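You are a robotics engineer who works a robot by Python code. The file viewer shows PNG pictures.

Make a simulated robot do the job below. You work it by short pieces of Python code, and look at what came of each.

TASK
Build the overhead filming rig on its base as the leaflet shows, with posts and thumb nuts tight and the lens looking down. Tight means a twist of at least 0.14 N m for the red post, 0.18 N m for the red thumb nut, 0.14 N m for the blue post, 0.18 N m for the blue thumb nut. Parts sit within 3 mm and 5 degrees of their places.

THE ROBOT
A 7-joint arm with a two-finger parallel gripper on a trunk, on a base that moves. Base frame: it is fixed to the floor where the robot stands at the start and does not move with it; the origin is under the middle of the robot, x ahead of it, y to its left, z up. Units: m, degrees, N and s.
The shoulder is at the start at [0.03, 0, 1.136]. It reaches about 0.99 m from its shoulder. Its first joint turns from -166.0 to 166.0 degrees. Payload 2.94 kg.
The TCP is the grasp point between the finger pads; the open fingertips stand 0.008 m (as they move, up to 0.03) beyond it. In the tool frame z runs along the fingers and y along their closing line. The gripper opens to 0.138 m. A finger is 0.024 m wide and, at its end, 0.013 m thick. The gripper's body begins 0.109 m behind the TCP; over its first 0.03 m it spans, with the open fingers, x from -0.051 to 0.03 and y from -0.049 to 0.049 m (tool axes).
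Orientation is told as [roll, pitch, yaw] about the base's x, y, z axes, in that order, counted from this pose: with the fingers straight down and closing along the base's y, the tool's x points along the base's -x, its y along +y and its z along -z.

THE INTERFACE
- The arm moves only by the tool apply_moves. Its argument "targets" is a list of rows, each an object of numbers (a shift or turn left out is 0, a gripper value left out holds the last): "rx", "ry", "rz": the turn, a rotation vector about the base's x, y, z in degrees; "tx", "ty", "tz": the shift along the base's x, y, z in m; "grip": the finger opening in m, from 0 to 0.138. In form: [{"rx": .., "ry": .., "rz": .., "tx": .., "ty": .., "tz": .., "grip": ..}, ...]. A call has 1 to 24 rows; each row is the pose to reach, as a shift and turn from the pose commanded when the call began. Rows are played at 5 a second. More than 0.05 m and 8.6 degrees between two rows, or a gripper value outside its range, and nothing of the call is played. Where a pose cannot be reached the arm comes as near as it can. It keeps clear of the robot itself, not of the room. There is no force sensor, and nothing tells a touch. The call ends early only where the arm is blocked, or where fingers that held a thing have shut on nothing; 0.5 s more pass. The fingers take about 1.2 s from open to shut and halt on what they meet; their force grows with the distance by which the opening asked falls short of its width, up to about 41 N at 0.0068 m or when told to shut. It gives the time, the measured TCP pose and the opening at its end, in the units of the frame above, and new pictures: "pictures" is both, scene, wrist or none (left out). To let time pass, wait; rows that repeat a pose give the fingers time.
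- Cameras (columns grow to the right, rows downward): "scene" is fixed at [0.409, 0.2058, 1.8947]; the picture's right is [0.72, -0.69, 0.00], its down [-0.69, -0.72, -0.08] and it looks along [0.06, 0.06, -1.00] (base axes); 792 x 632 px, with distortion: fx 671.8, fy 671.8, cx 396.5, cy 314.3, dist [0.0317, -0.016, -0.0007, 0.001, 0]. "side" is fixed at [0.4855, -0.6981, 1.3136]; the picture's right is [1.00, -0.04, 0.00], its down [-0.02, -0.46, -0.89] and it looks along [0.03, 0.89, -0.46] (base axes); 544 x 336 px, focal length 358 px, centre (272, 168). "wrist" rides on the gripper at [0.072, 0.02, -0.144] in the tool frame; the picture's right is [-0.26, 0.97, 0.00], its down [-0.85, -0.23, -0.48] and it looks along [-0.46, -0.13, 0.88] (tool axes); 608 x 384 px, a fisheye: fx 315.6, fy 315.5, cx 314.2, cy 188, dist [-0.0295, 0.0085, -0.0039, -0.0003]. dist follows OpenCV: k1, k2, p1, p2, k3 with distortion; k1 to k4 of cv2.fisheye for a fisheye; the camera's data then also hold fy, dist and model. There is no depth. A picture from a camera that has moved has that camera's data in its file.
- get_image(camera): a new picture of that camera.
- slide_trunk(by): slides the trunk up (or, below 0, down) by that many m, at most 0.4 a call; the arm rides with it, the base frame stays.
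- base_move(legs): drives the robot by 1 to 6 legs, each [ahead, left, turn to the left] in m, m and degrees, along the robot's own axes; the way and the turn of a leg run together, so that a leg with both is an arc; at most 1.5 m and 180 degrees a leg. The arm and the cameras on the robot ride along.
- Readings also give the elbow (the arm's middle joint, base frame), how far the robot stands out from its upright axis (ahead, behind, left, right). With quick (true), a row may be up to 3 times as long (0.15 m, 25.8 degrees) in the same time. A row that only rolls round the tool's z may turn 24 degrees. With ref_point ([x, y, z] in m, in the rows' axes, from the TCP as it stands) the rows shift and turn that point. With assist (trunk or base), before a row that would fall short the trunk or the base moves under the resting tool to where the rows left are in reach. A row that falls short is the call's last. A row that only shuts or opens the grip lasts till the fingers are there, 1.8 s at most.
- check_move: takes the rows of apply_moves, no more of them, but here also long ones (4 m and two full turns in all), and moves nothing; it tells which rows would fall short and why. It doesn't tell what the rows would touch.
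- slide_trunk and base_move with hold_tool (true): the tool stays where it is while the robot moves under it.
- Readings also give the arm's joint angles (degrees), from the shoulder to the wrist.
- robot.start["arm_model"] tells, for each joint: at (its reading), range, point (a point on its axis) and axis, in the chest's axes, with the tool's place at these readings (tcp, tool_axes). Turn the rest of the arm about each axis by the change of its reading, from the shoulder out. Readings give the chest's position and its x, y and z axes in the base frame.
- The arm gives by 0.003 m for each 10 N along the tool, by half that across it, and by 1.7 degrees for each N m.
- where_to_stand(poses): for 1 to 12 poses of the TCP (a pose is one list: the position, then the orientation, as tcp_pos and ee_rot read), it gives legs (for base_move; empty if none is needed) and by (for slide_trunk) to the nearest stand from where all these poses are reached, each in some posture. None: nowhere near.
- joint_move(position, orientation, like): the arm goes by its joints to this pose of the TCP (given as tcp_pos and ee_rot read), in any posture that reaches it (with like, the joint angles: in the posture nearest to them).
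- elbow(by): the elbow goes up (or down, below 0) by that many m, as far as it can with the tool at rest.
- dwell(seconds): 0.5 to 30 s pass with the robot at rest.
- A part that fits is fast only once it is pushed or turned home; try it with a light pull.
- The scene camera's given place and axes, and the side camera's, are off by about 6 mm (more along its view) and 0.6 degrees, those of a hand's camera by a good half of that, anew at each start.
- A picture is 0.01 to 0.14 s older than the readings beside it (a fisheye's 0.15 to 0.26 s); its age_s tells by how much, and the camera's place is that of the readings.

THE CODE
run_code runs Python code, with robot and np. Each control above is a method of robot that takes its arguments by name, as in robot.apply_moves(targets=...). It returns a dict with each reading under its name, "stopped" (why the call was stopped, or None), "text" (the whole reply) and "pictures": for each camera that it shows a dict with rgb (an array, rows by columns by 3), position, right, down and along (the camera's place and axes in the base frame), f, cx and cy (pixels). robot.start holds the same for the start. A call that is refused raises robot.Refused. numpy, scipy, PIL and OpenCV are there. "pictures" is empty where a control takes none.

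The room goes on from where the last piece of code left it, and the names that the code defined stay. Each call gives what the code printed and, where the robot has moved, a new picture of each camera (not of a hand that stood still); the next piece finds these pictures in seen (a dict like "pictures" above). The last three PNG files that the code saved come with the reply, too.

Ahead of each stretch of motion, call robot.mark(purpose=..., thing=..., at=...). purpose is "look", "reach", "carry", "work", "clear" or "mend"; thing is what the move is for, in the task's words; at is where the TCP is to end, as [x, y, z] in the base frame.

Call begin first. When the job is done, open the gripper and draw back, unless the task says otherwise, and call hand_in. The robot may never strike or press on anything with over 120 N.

Request:
begin()

```text
The code runs in /workdir/runs/start0.
time: 0.0
tcp_pos: [0.3355, -0.1082, 1.0375]
ee_rot: [0.0, 0.0, -0.1]
opening: 0.1378
joint angles: [30.0, -1.2, 10.2, 129.0, 0.2, 52.2, -19.9]
elbow: [0.0571, -0.009, 1.4988]
trunk travel left (down, up): [-0.357, 0.097]
robot x, y, heading: [0.0032, 0.0054, 0.0]
stands out: [0.386, 0.283, 0.283, 0.283]
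chest position: [0.0005, 0.0002, 1.1367]
chest axes: [[1.0, 0.0, 0.0], [0.0, 1.0, 0.0], [0.0, 0.0, 1.0]]
at 0 s; pictures: scene, wrist, side
```

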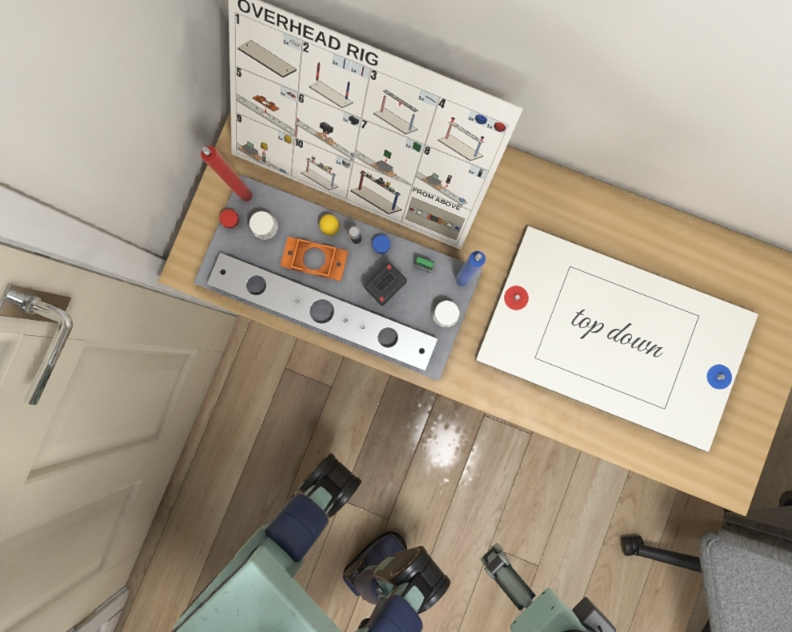

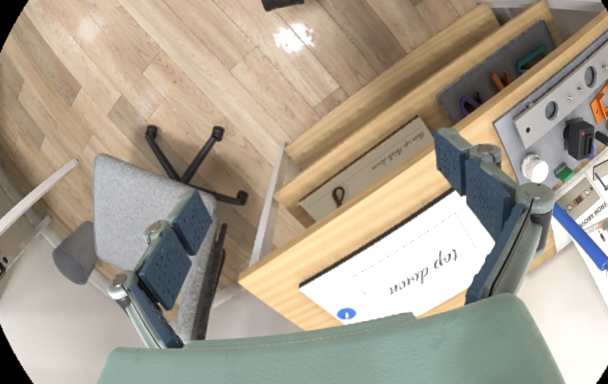

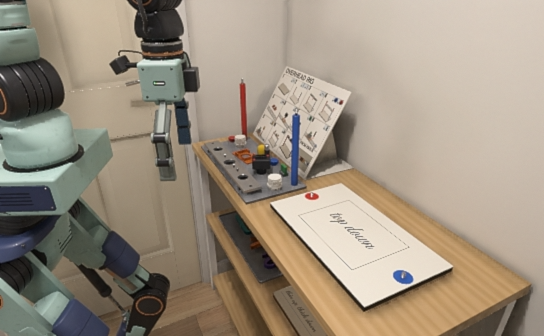

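```python
import cv2
from PIL import Image
print(robot.start.keys())
print(robot.start['text'])
print(robot.start['arm_model'])
P=robot.start['pictures']
for k,v in P.items():
    print(k,{a:(b if a!='rgb' else b.shape) for a,b in v.items()})
def crop(img,x0,y0,x1,y1,s,name):
    c=img[y0:y1,x0:x1]
    c=cv2.resize(c,None,fx=s,fy=s,interpolation=cv2.INTER_CUBIC)
    Image.fromarray(c).save(name)
sc=P['scene']['rgb']
crop(sc,220,0,530,260,5,'a.png')
crop(sc,180,130,500,390,5,'b.png')
crop(P['side']['rgb'],180,50,380,220,6,'c.png')
```

```text
dict_keys(['stopped', 'text', 'time', 'tcp_pos', 'ee_rot', 'opening', 'joint angles', 'elbow', 'trunk travel left (down, up)', 'robot x, y, heading', 'stands out', 'chest position', 'chest axes', 'pictures', 'arm_model'])
time: 0.0
tcp_pos: [0.3355, -0.1082, 1.0375]
ee_rot: [0.0, 0.0, -0.1]
opening: 0.1378
joint angles: [30.0, -1.2, 10.2, 129.0, 0.2, 52.2, -19.9]
elbow: [0.0571, -0.009, 1.4988]
trunk travel left (down, up): [-0.357, 0.097]
robot x, y, heading: [0.0032, 0.0054, 0.0]
stands out: [0.386, 0.283, 0.283, 0.283]
chest position: [0.0005, 0.0002, 1.1367]
chest axes: [[1.0, 0.0, 0.0], [0.0, 1.0, 0.0], [0.0, 0.0, 1.0]]
{'at': [29.99, -1.23, 10.24, 128.99, 0.23, 52.22, -19.9], 'range': [[-164.0, 164.0], [-84.0, 118.0], [-147.0, 147.0], [2.0, 147.0], [-164.0, 164.0], [-115.0, 115.0], [-172.0, 172.0]], 'point': [[0.03, 0.0, -0.14], [0.03, 0.0, 0.0], [0.028, 0.0012, 0.108], [0.0555, -0.0077, 0.3606], [0.1585, -0.0449, 0.319], [0.3353, -0.1089, 0.1732], [0.3353, -0.109, 0.1032]], 'axis': [[0.0, 0.0, -1.0], [0.4999, 0.8661, 0.0], [-0.0185, 0.0107, 0.9998], [0.338, 0.9411, -0.0038], [0.743, -0.2693, -0.6127], [0.3403, 0.9403, -0.0006], [-0.0003, -0.0005, -1.0]], 'slides': [False, False, False, False, False, False, False], 'tcp': [0.3353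, -0.1091, -0.0988], 'tool_axes': [[-1.0, -0.0001, 0.0003], [-0.0001, 1.0, -0.0005], [-0.0003, -0.0005, -1.0]]}
scene {'position': array([0.409 , 0.2058, 1.8947]), 'right': array([ 0.722 , -0.6919,  0.    ]), 'down': array([-0.6894, -0.7195, -0.0842]), 'along': array([ 0.0582,  0.0608, -0.9965]), 'f': 671.8, 'cx': 396.5, 'cy': 314.3, 'fy': 671.8, 'dist': array([ 0.0317, -0.016 , -0.0007,  0.001 ,  0.    ]), 'model': 'radial', 'age_s': 0.037, 'rgb': (632, 792, 3)}
wrist {'position': array([ 0.2612, -0.0915,  1.1827]), 'right': array([ 2.613e-01,  9.653e-01, -9.000e-04]), 'down': array([ 0.849 , -0.2294,  0.476 ]), 'along': array([ 0.4592, -0.1251, -0.8795]), 'f': 315.6, 'cx': 314.2, 'cy': 188.0, 'fy': 315.5, 'dist': array([-0.0295,  0.0085, -0.0039, -0.0003]), 'model': 'fisheye', 'age_s': 0.211, 'rgb': (384, 608, 3)}
side {'position': array([ 0.4855, -0.6981,  1.3136]), 'right': array([ 0.9994, -0.0354,  0.    ]), 'down': array([-0.0162, -0.4573, -0.8892]), 'along': array([ 0.0315,  0.8886, -0.4576]), 'f': 358.1, 'cx': 272.0, 'cy': 168.0, 'age_s': 0.034, 'rgb': (336, 544, 3)}
at 0 s; pictures: a.png, b.png, c.png
```

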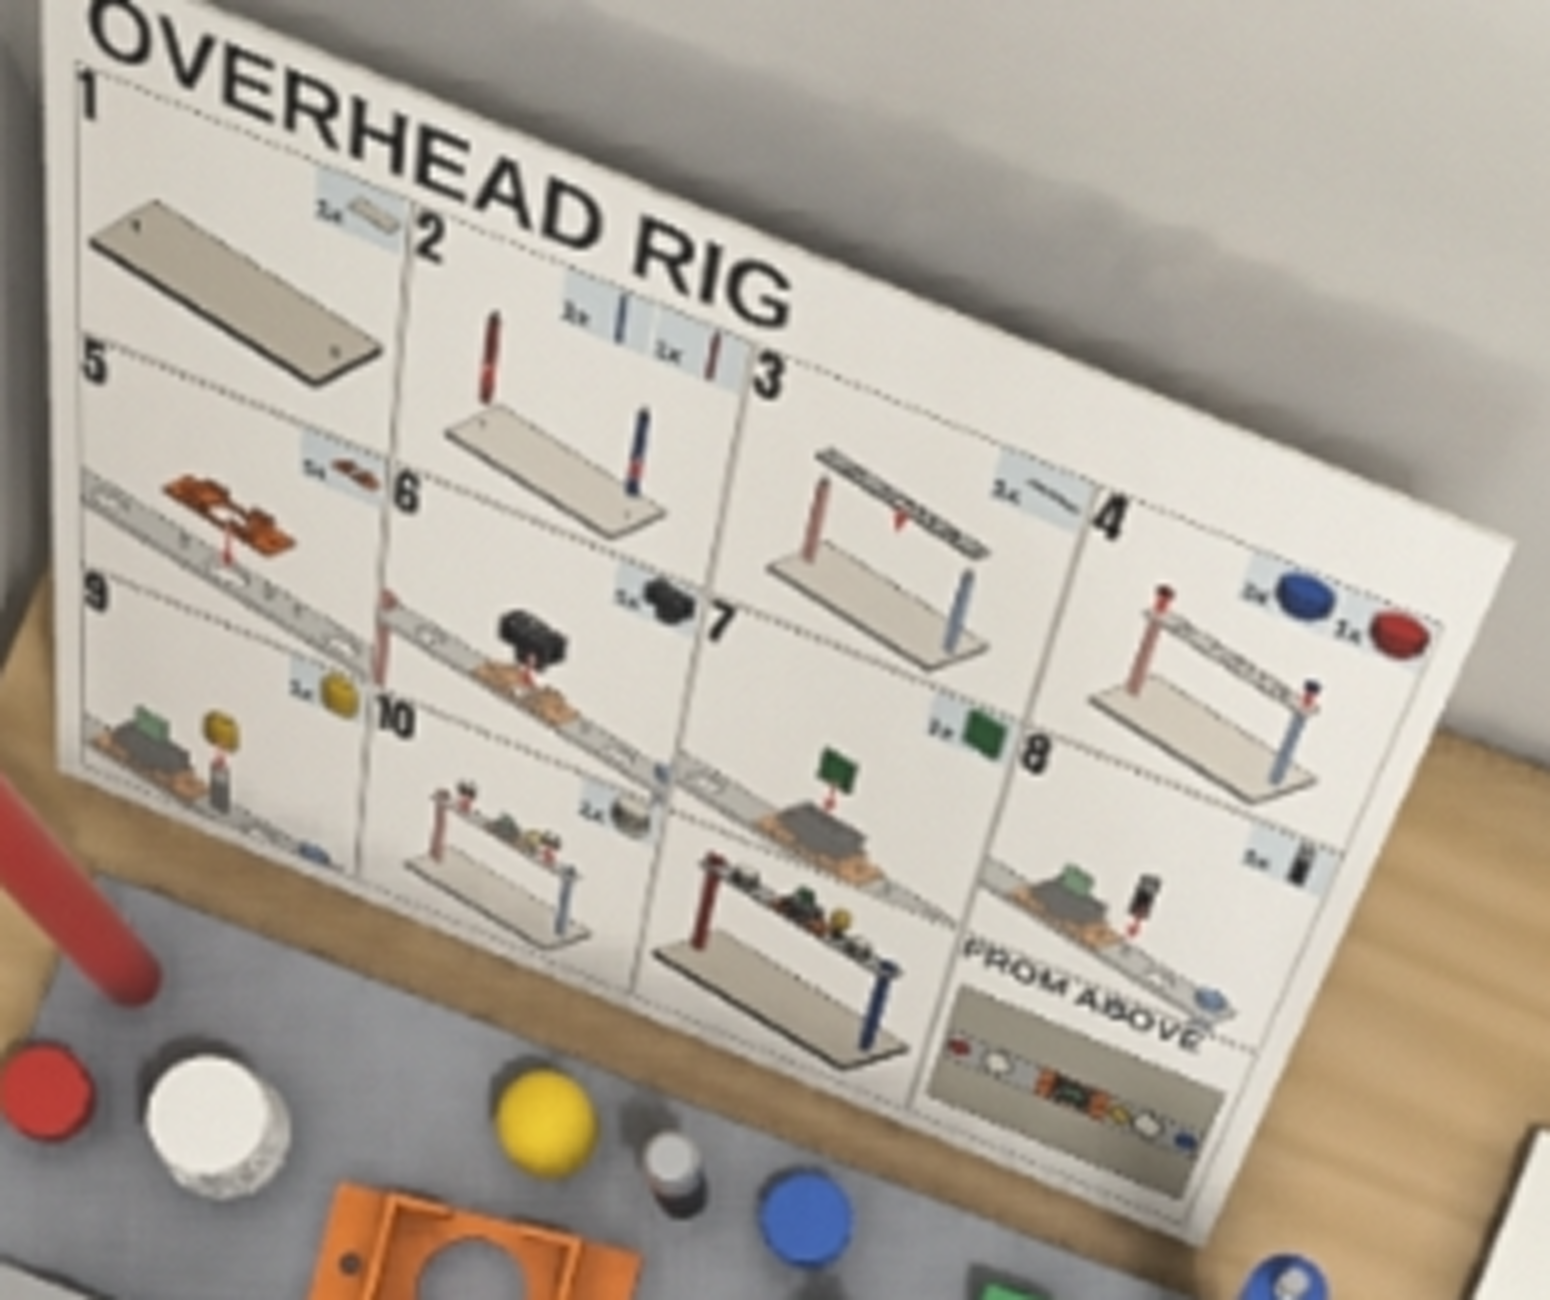

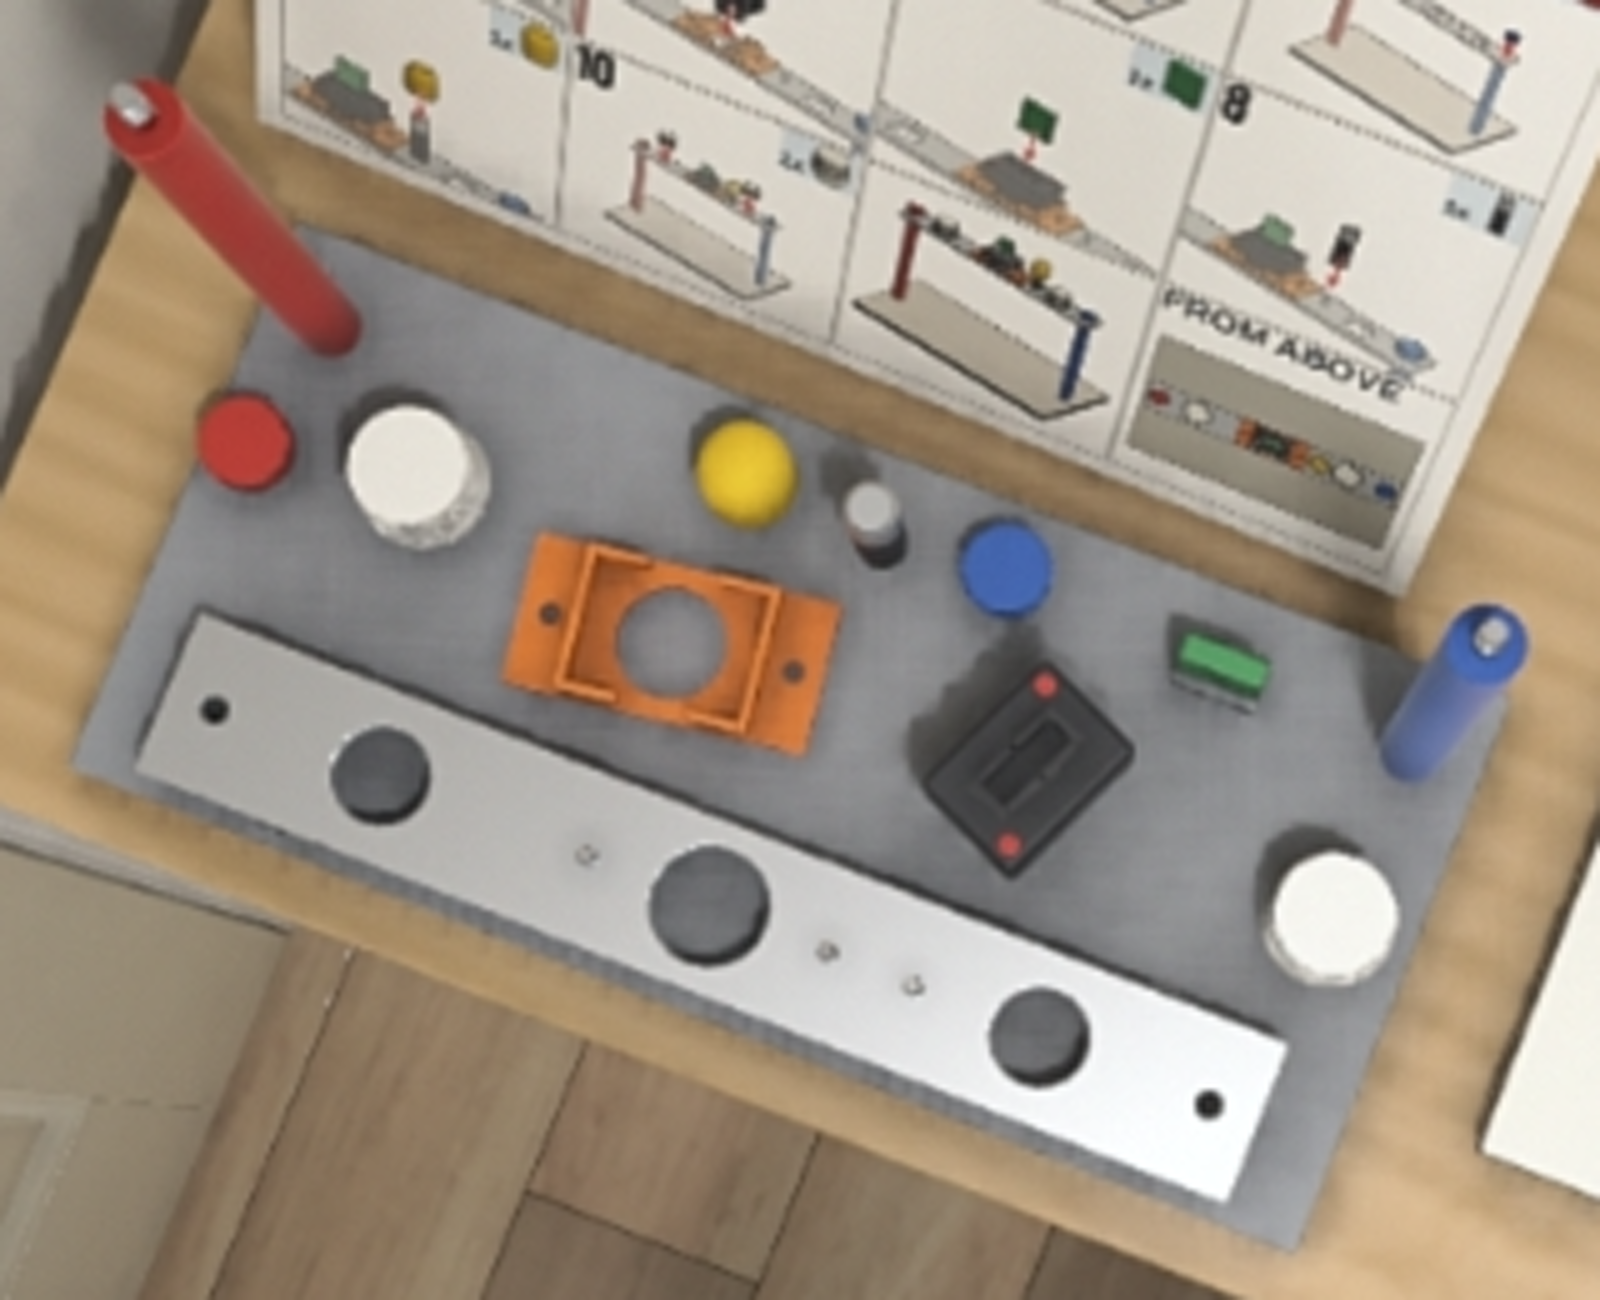

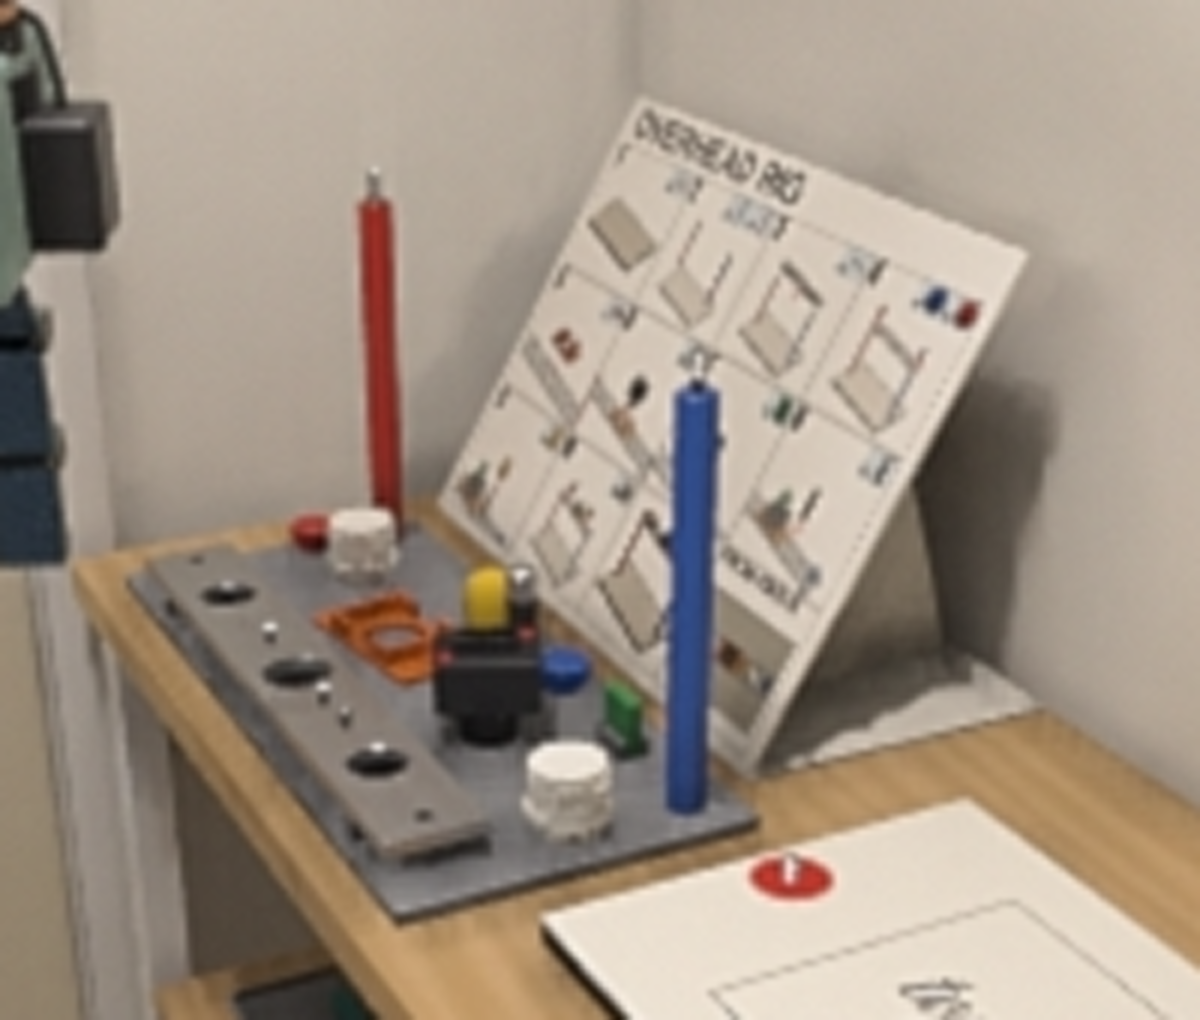

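```python
def Kof(c): return np.array([[c['f'],0,c['cx']],[0,c.get('fy',c['f']),c['cy']],[0,0,1.]])
def Rof(c): return np.array([c['right'],c['down'],c['along']])
def undist(c,uv):
    uv=np.array(uv,float).reshape(-1,1,2)
    K=Kof(c)
    if c.get('model')=='fisheye':
        p=(uv.reshape(-1,2)-K[:2,2])/[K[0,0],K[1,1]]
        td=np.linalg.norm(p,axis=1); th=td.copy(); k=c['dist']
        for _ in range(20):
            f=th*(1+k[0]*th**2+k[1]*th**4+k[2]*th**6+k[3]*th**8)-td
            d=1+3*k[0]*th**2+5*k[1]*th**4+7*k[2]*th**6+9*k[3]*th**8
            th-=f/d
        s=np.sin(th)/np.maximum(td,1e-9)
        return np.c_[p*s[:,None],np.cos(th)]
    elif 'dist' in c:
        p=cv2.undistortPointsIter(uv,K,np.array(c['dist']),None,None,(cv2.TERM_CRITERIA_COUNT,30,1e-9)).reshape(-1,2)
    else:
        p=(uv.reshape(-1,2)-K[:2,2])/[K[0,0],K[1,1]]
    v=np.c_[p,np.ones(len(p))]
    return v/np.linalg.norm(v,axis=1)[:,None]
def rays(c,uv): return undist(c,uv)@Rof(c)
def ray(c,uv): return rays(c,[uv])[0]
def onz(c,uv,z):
    r=ray(c,uv); p=np.array(c['position']); return p+r*(z-p[2])/r[2]
def proj(c,X):
    X=np.array(X,float).reshape(-1,3)
    Y=(X-np.array(c['position']))@Rof(c).T
    K=Kof(c)
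    if c.get('model')=='fisheye':
        r=np.linalg.norm(Y[:,:2],axis=1); th=np.arctan2(r,Y[:,2]); k=c['dist']
        td=th*(1+k[0]*th**2+k[1]*th**4+k[2]*th**6+k[3]*th**8)
        p=Y[:,:2]*(td/np.maximum(r,1e-12))[:,None]
    else:
        p=Y[:,:2]/Y[:,2:]
        if 'dist' in c:
            k1,k2,p1,p2,k3=c['dist']; x,y=p.T; r2=x*x+y*y
            q=1+k1*r2+k2*r2**2+k3*r2**3
            p=np.c_[x*q+2*p1*x*y+p2*(r2+2*x*x), y*q+p1*(r2+2*y*y)+2*p2*x*y]
    return p*[K[0,0],K[1,1]]+K[:2,2]
def tri(obs):
    A=np.zeros((3,3));b=np.zeros(3)
    for c,uv in obs:
        r=ray(c,uv);M=np.eye(3)-np.outer(r,r);A+=M;b+=M@np.array(c['position'])
    X=np.linalg.solve(A,b)
    return X,[np.round(proj(c,X)[0]-uv,1) for c,uv in obs]
np.set_printoptions(precision=4,suppress=True,linewidth=150)
S=P['scene'];D=P['side'];W0=P['wrist']
def avg(cam,n=6):
    L=[robot.get_image(camera=cam)['pictures'][cam] for _ in range(n)]
    c=dict(L[-1]); c['rgb']=np.mean([l['rgb'] for l in L],0).round().astype(np.uint8)
    print(cam,np.std([l['rgb'].astype(float) for l in L],0).mean())
    return c
S1=avg('scene');D1=avg('side')
def b2s(x,y): return (180+(x+.5)/5-.5,130+(y+.5)/5-.5)
def c2d(x,y): return (180+(x+.5)/6-.5,50+(y+.5)/6-.5)
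for n,a,b in [('redtop',b2s(125,98),c2d(374,172)),('bluetop',b2s(1494,630),c2d(699,352)),('barhole R',b2s(1209,1104),c2d(423,815)),('barhole L',b2s(214,709),c2d(197,559)),
   ('tray FR',b2s(1296,1250),c2d(398,916)),('tray FL',b2s(74,768),c2d(129,581)),('base FL',b2s(1484,1150),c2d(543,917)),('base BL',(527,226),c2d(966,799)),('base BR',(757,314),(453,266)),('base FR',(709,451),(363,305)),
   ('leaf TR',(522.5,108),c2d(1029,253)),('leaf BR',b2s(1400,597),c2d(752,775)),('leaf BL',b2s(260,120),c2d(437,503))]:
    print(n,*tri([(S,a),(D,b)]))
crop(S1['rgb'],225,20,380,180,9,'a.png')
crop(S1['rgb'],345,60,525,250,8,'b.png')
crop(S1['rgb'],465,210,780,470,5,'c.png')
```

```text
scene 0.6633511831030907
side 0.6636753825019273
redtop [0.4257 0.5984 1.0112] [array([-1.4,  1.4]), array([ 0.7, -0. ])]
bluetop [0.5886 0.241  1.0126] [array([-2.5,  2.2]), array([ 1.5, -0.3])]
barhole R [0.4578 0.2018 0.7949] [array([-1.6,  1.7]), array([ 1.3, -0.1])]
barhole L [0.3121 0.5231 0.793 ] [array([-1.1,  1.2]), array([0.8, 0. ])]
tray FR [0.4464 0.1468 0.7727] [array([-1.5,  1.6]), array([ 1.3, -0.1])]
tray FL [0.2636 0.5482 0.768 ] [array([-0.6,  0.6]), array([0.4, 0.1])]
base FL [0.5134 0.1282 0.7828] [array([-1.7,  1.7]), array([ 1.4, -0.1])]
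base BL [0.7293 0.23   0.7831] [array([-2.4,  1.9]), array([ 1.6, -0.3])]
base BR [ 0.8948 -0.1338  0.7847] [array([-4. ,  1.9]), array([ 3.2, -0.6])]
base FR [ 0.6767 -0.2335  0.7887] [array([-3.8,  2.6]), array([ 3.9, -0.5])]
leaf TR [0.7625 0.3413 1.0303] [array([-3.5,  2.8]), array([ 1.8, -0.6])]
leaf BR [0.626  0.2807 0.77  ] [array([-1.2,  1. ]), array([ 0.8, -0.1])]
leaf BL [0.4578 0.668  0.7705] [array([-1.6,  1.6]), array([ 1., -0.])]
at 0 s; pictures: a.png, b.png, c.png
```

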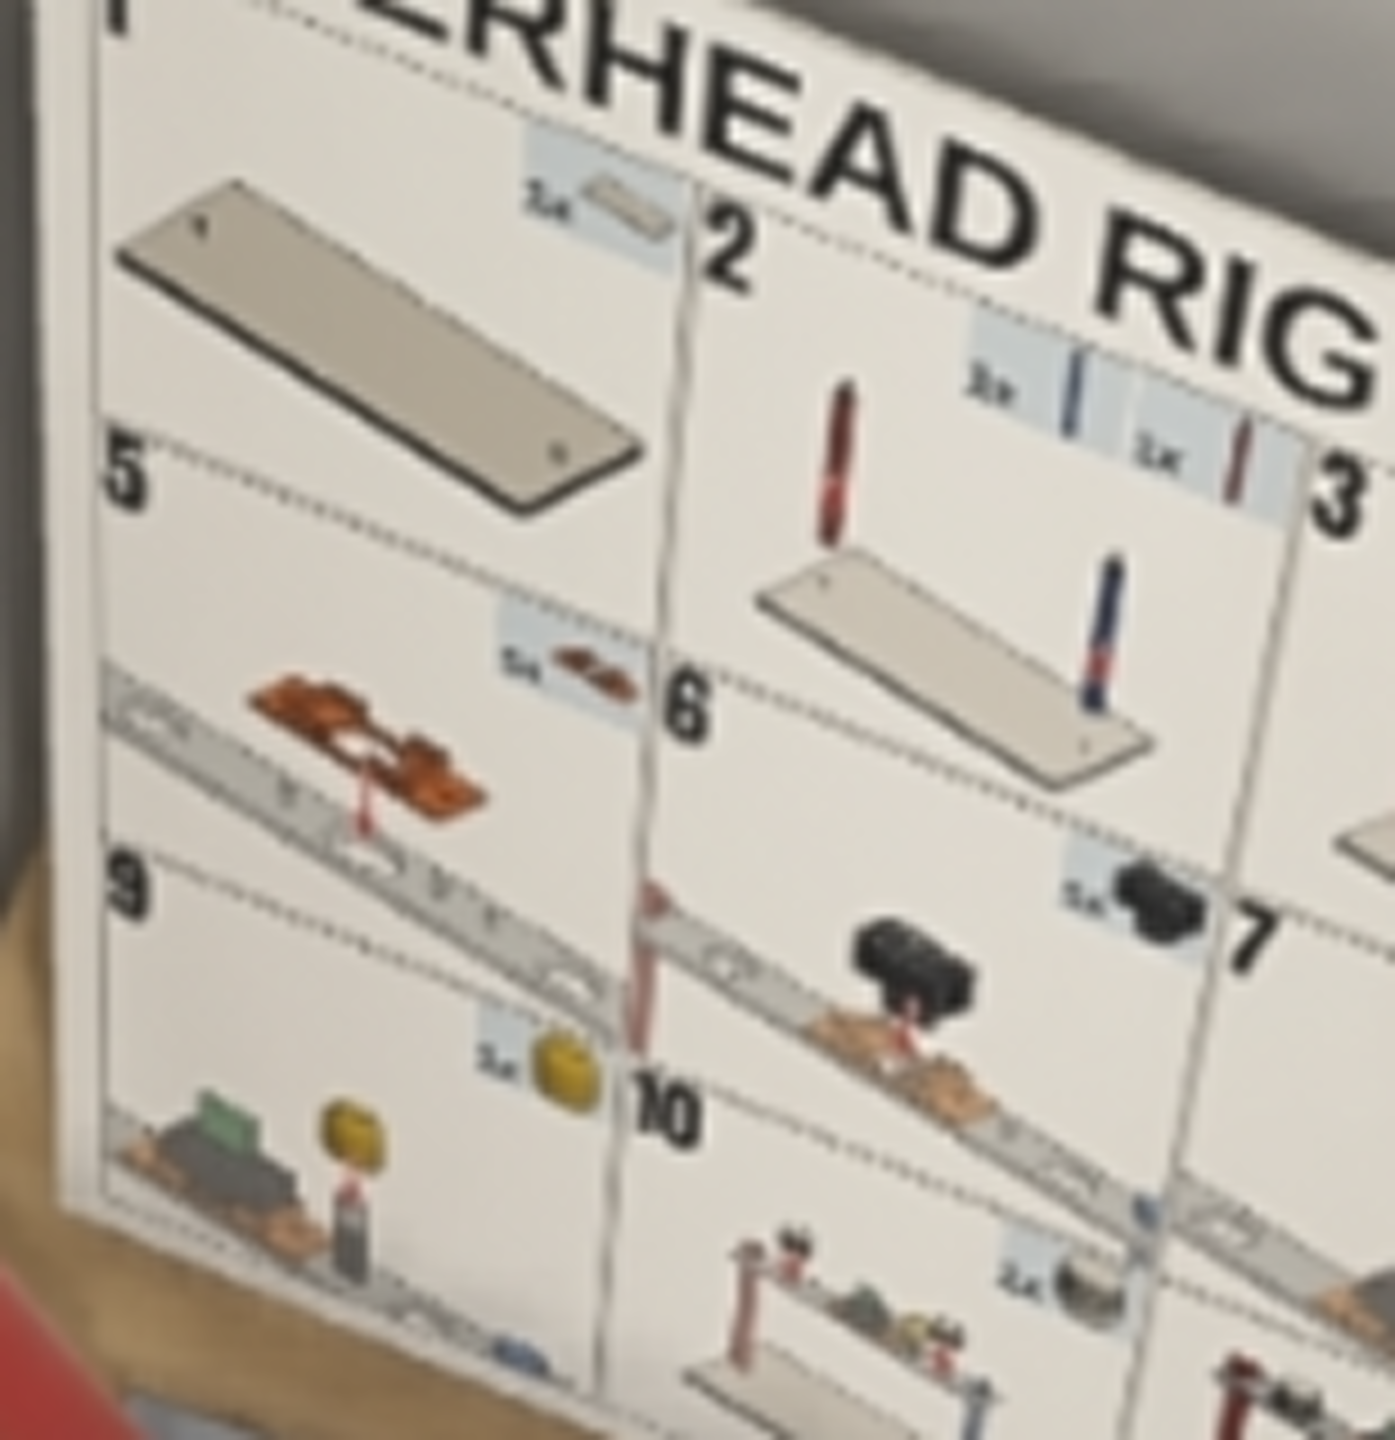

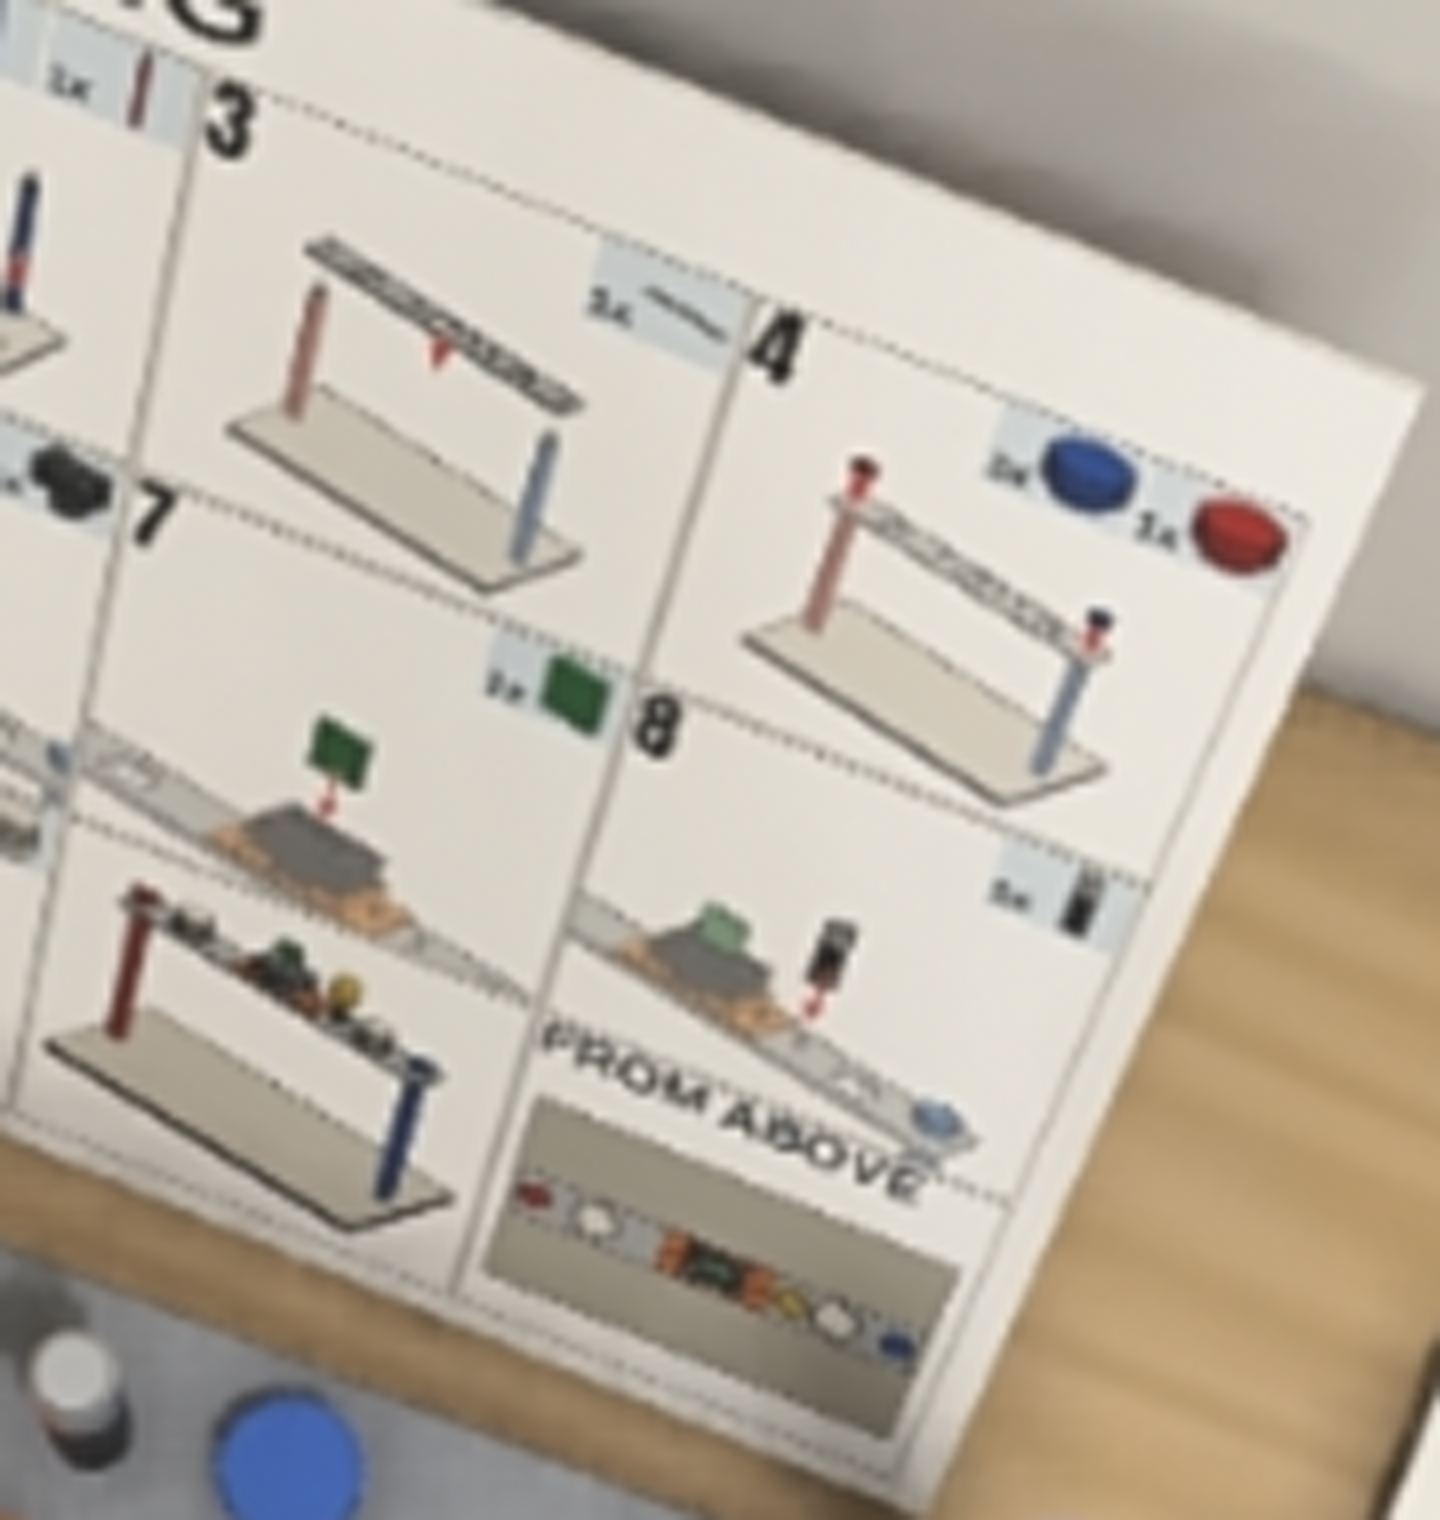

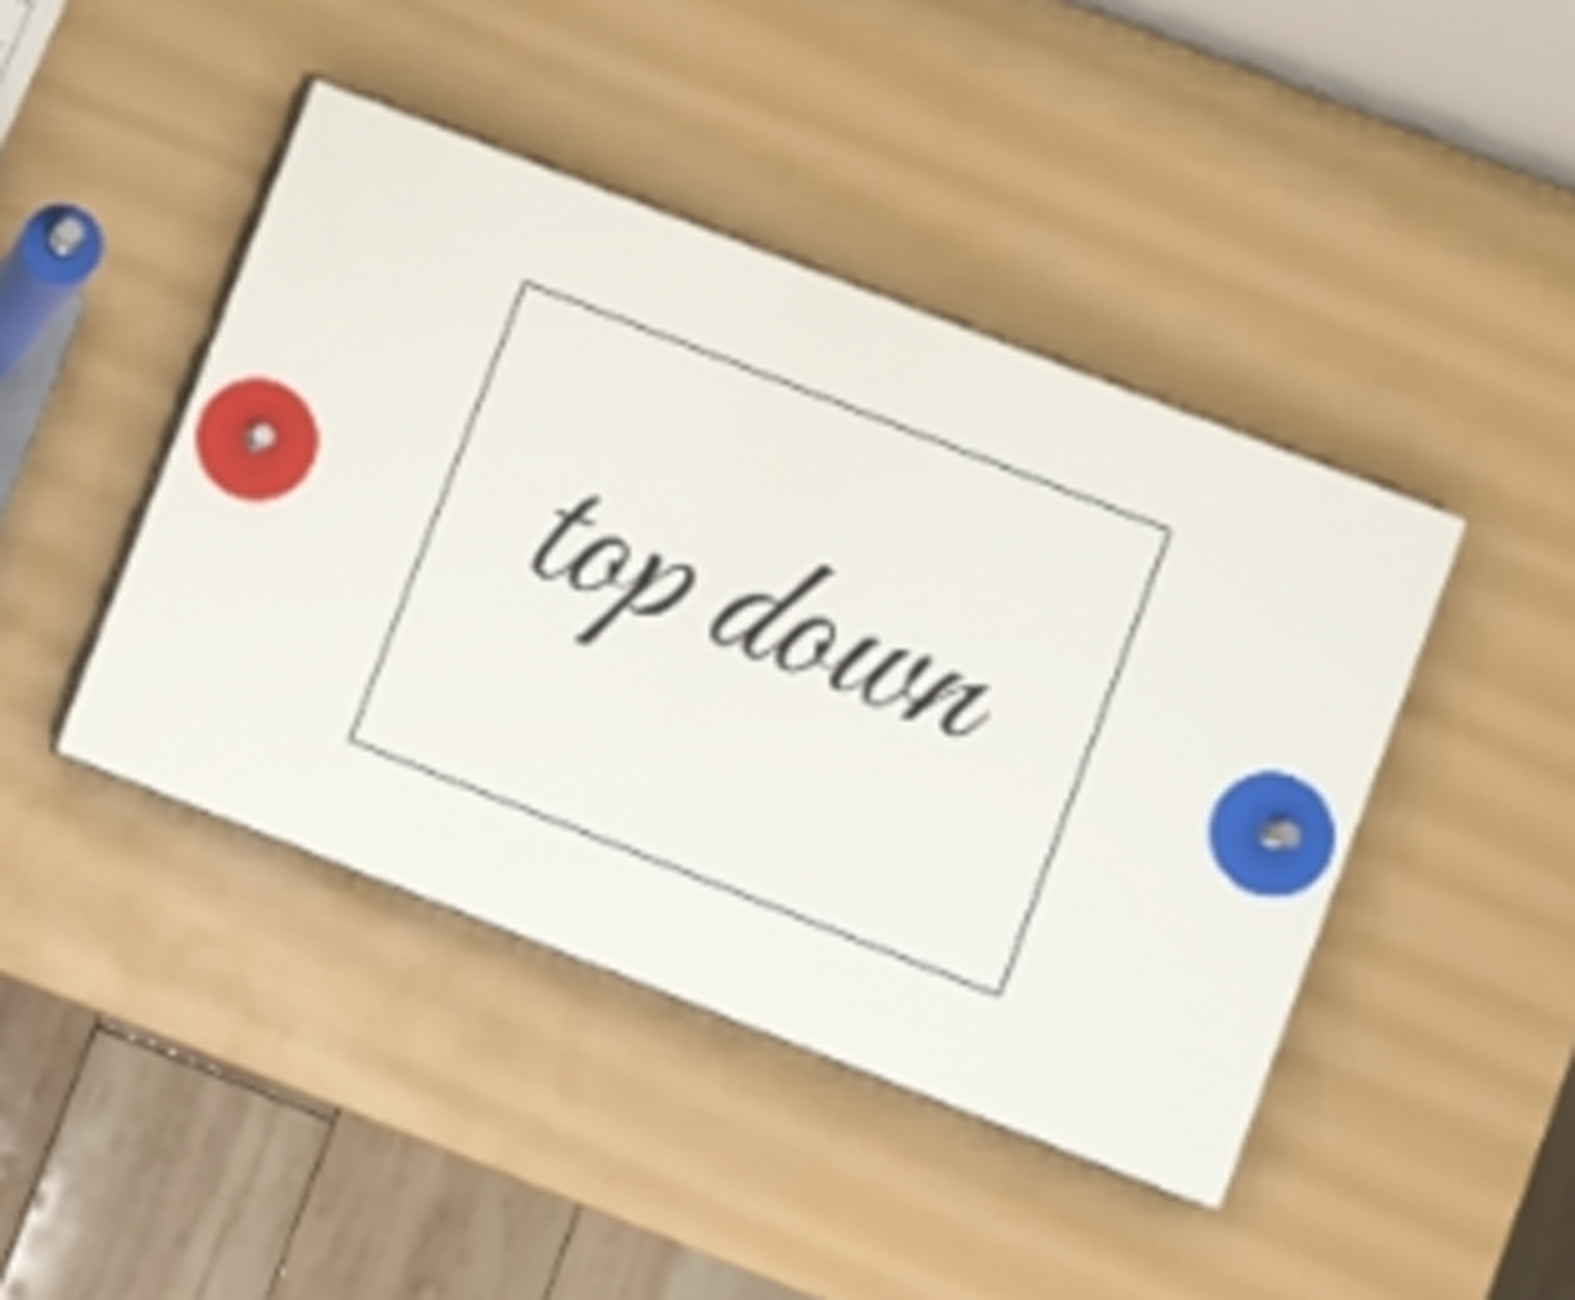

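```python
W1=avg('wrist')
crop(W1['rgb'],0,0,608,384,2.6,'a.png')
crop(D1['rgb'],90,0,230,200,7,'b.png')
crop(D1['rgb'],0,150,544,336,3,'c.png')
for n,p in [('tableFL',(161,281)),('tableFR',(746,515)),('tableBack',(520,149)),('tableBack2',(790,249))]:
    print(n,onz(S,p,0.765))
print('knee',tri([(S,(335,478)),(D,(150,300))]))
r=robot.get_image(camera='wrist'); print({k:v for k,v in r.items() if k!='pictures'})
print(repr(robot.start['tcp_pos']),repr(robot.start['ee_rot']),repr(W1['position']),W1['right'].tolist())
```

```text
wrist 2.9477944202543753
tableFL [0.2266 0.5908 0.765 ]
tableFR [ 0.6587 -0.3566  0.765 ]
tableBack [0.825  0.3337 0.765 ]
tableBack2 [ 1.0293 -0.104   0.765 ]
knee (array([0.1428, 0.1294, 0.4263]), [array([-3.4,  5.1]), array([ 4.2, -0.2])])
{'stopped': None, 'text': 'taken', 'taken': ''}
[0.3355, -0.1082, 1.0375] [0.0, 0.0, -0.1] array([ 0.2612, -0.0915,  1.1827]) [0.2613, 0.9653, -0.0009]
at 0 s; pictures: a.png, b.png, c.png
```

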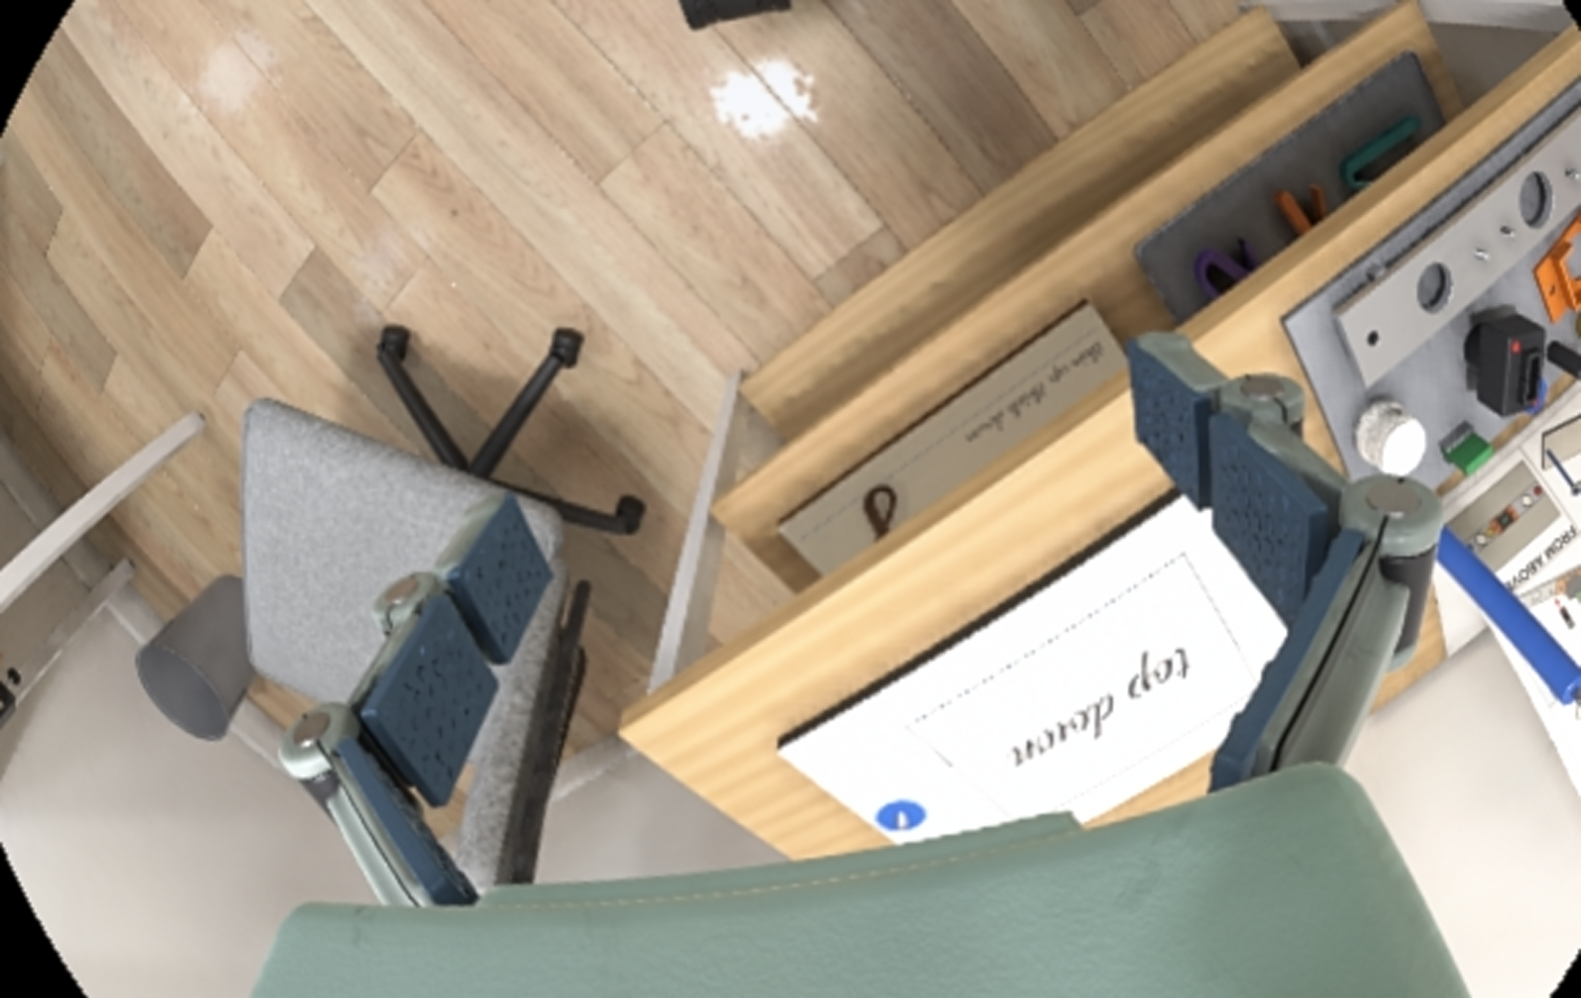

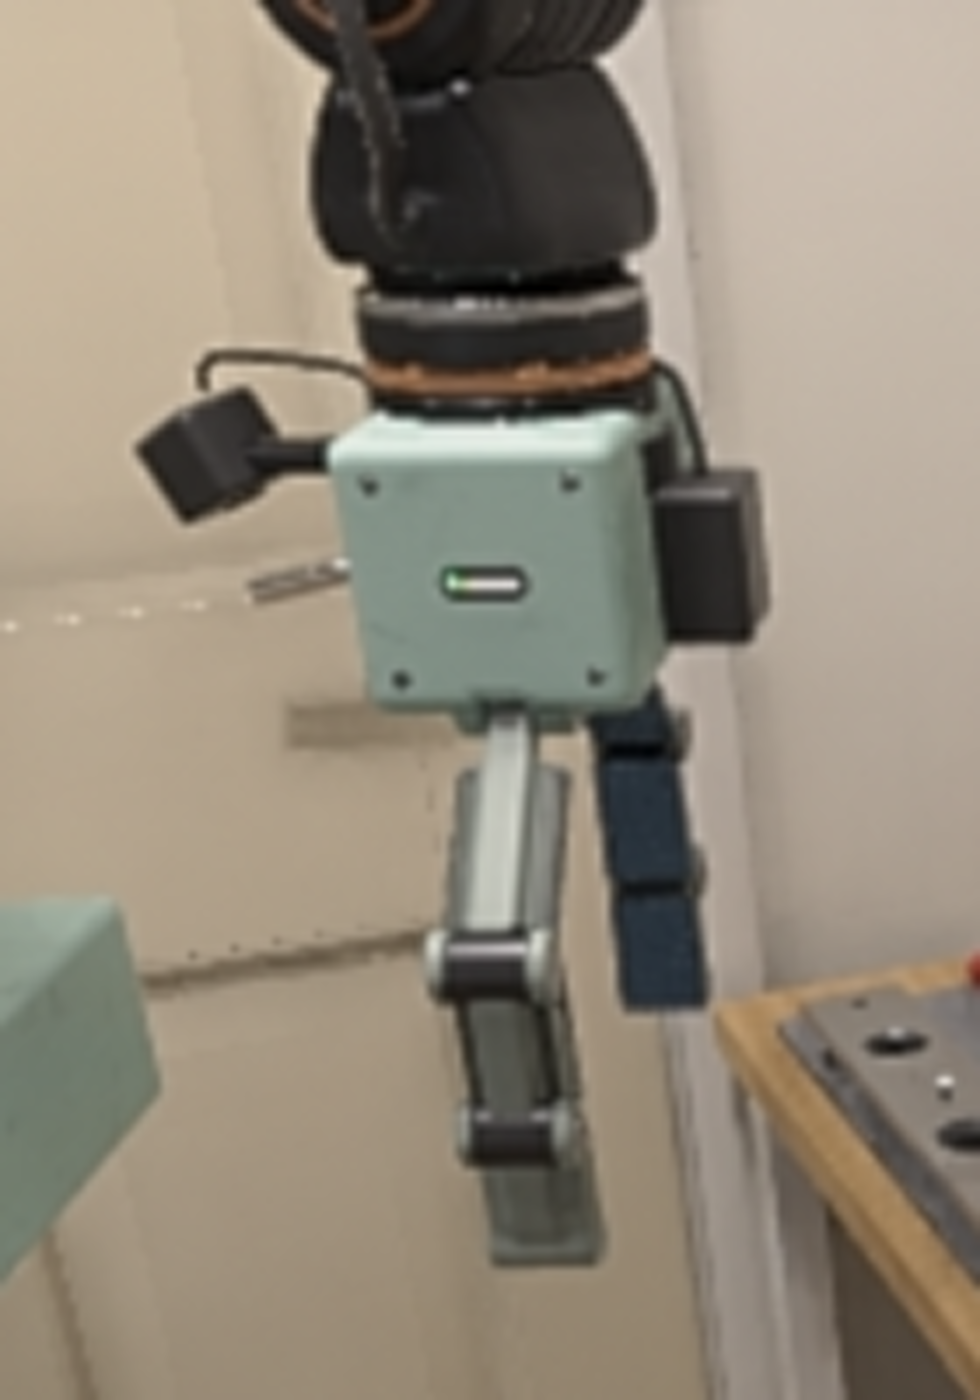

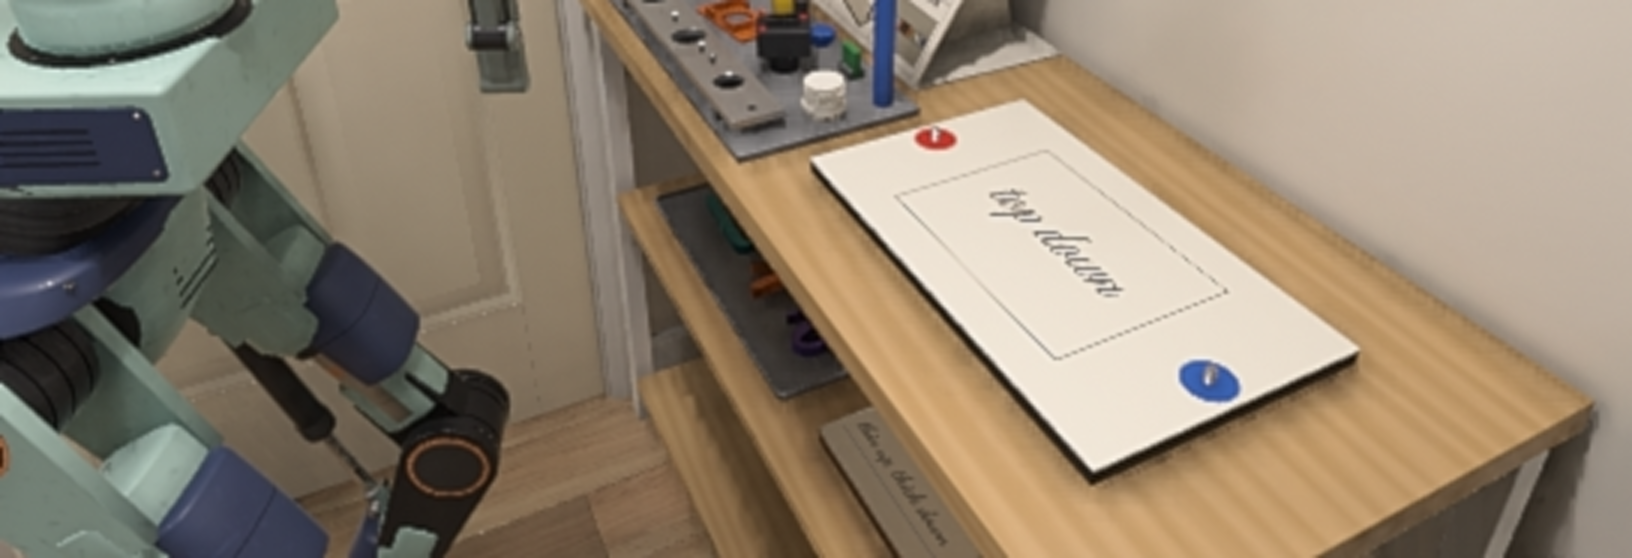

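```python
from scipy.spatial.transform import Rotation as Rot
from scipy.optimize import least_squares
from scipy.ndimage import map_coordinates, gaussian_filter
TH=np.radians(24.5); Nn=np.array([np.cos(TH),np.sin(TH),0]); Uu=np.array([np.sin(TH),-np.cos(TH),0])
def un(p): return np.array([p@Uu,p@Nn,p[2]])
parts={'redpost':(b2s(330,325),.772),'bluepost':(b2s(1410,752),.772),'rednut':(b2s(243,440),.79),'bluenut':(b2s(1006,567),.79),'lampL':(b2s(407,463),.81),'lampR':(b2s(1337,912),.81),
'foam':(b2s(744,470),.80),'mic':(b2s(872,505),.825),'card':(b2s(1225,660),.81),'cam':(b2s(1028,765),.825),'cradle':(b2s(671,643),.777),'bar':(b2s(709,905),.794),
'redstud':((465+257/5-.4,210+439/5-.4),.783),'bluestud':((465+1272/5-.4,210+833/5-.4),.783)}
pp={k:onz(S,a,z) for k,(a,z) in parts.items()}
for k,p in pp.items(): print(k,p,un(p))
poses=[[*pp['redpost'][:2],1.08,0,0,30],[*pp['bluestud'][:2],1.1,0,0,0],[*pp['rednut'][:2],.80,0,0,30],[*pp['redstud'][:2],1.1,0,0,0],[.73,-.06,1.16,0,0,24],[*pp['bar'][:2],.80,0,0,114]]
print(robot.where_to_stand(poses=[[float(x) for x in p] for p in poses])['text'])
```

```text
redpost [0.4306 0.599  0.772 ] [-0.3665  0.6402  0.772 ]
bluepost [0.5938 0.2403 0.772 ] [0.0275 0.64   0.772 ]
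rednut [0.3828 0.5841 0.79  ] [-0.3728  0.5905  0.79  ]
bluenut [0.537  0.3773 0.79  ] [-0.1206  0.6451  0.79  ]
lampL [0.4168 0.5347 0.81  ] [-0.3137  0.601   0.81  ]
lampR [0.534  0.2181 0.81  ] [0.023  0.5764 0.81  ]
foam [0.4957 0.4591 0.8   ] [-0.2122  0.6415  0.8   ]
mic [0.5157 0.4164 0.825 ] [-0.165  0.642  0.825]
card [0.5651 0.3025 0.81  ] [-0.041   0.6397  0.81  ]
cam [0.4937 0.3205 0.825 ] [-0.0869  0.5821  0.825 ]
cradle [0.4394 0.4385 0.777 ] [-0.2168  0.5816  0.777 ]
bar [0.3883 0.3628 0.794 ] [-0.1691  0.5038  0.794 ]
redstud [0.6368 0.1566 0.783 ] [0.1216 0.6444 0.783 ]
bluestud [ 0.7842 -0.1647  0.783 ] [0.4751 0.6453 0.783 ]
legs: [[0.15, 0.0, 0.0], [0.0, 0.0, 30.0]]
by: 0.0
at 0 s; pictures: scene, wrist, side
```

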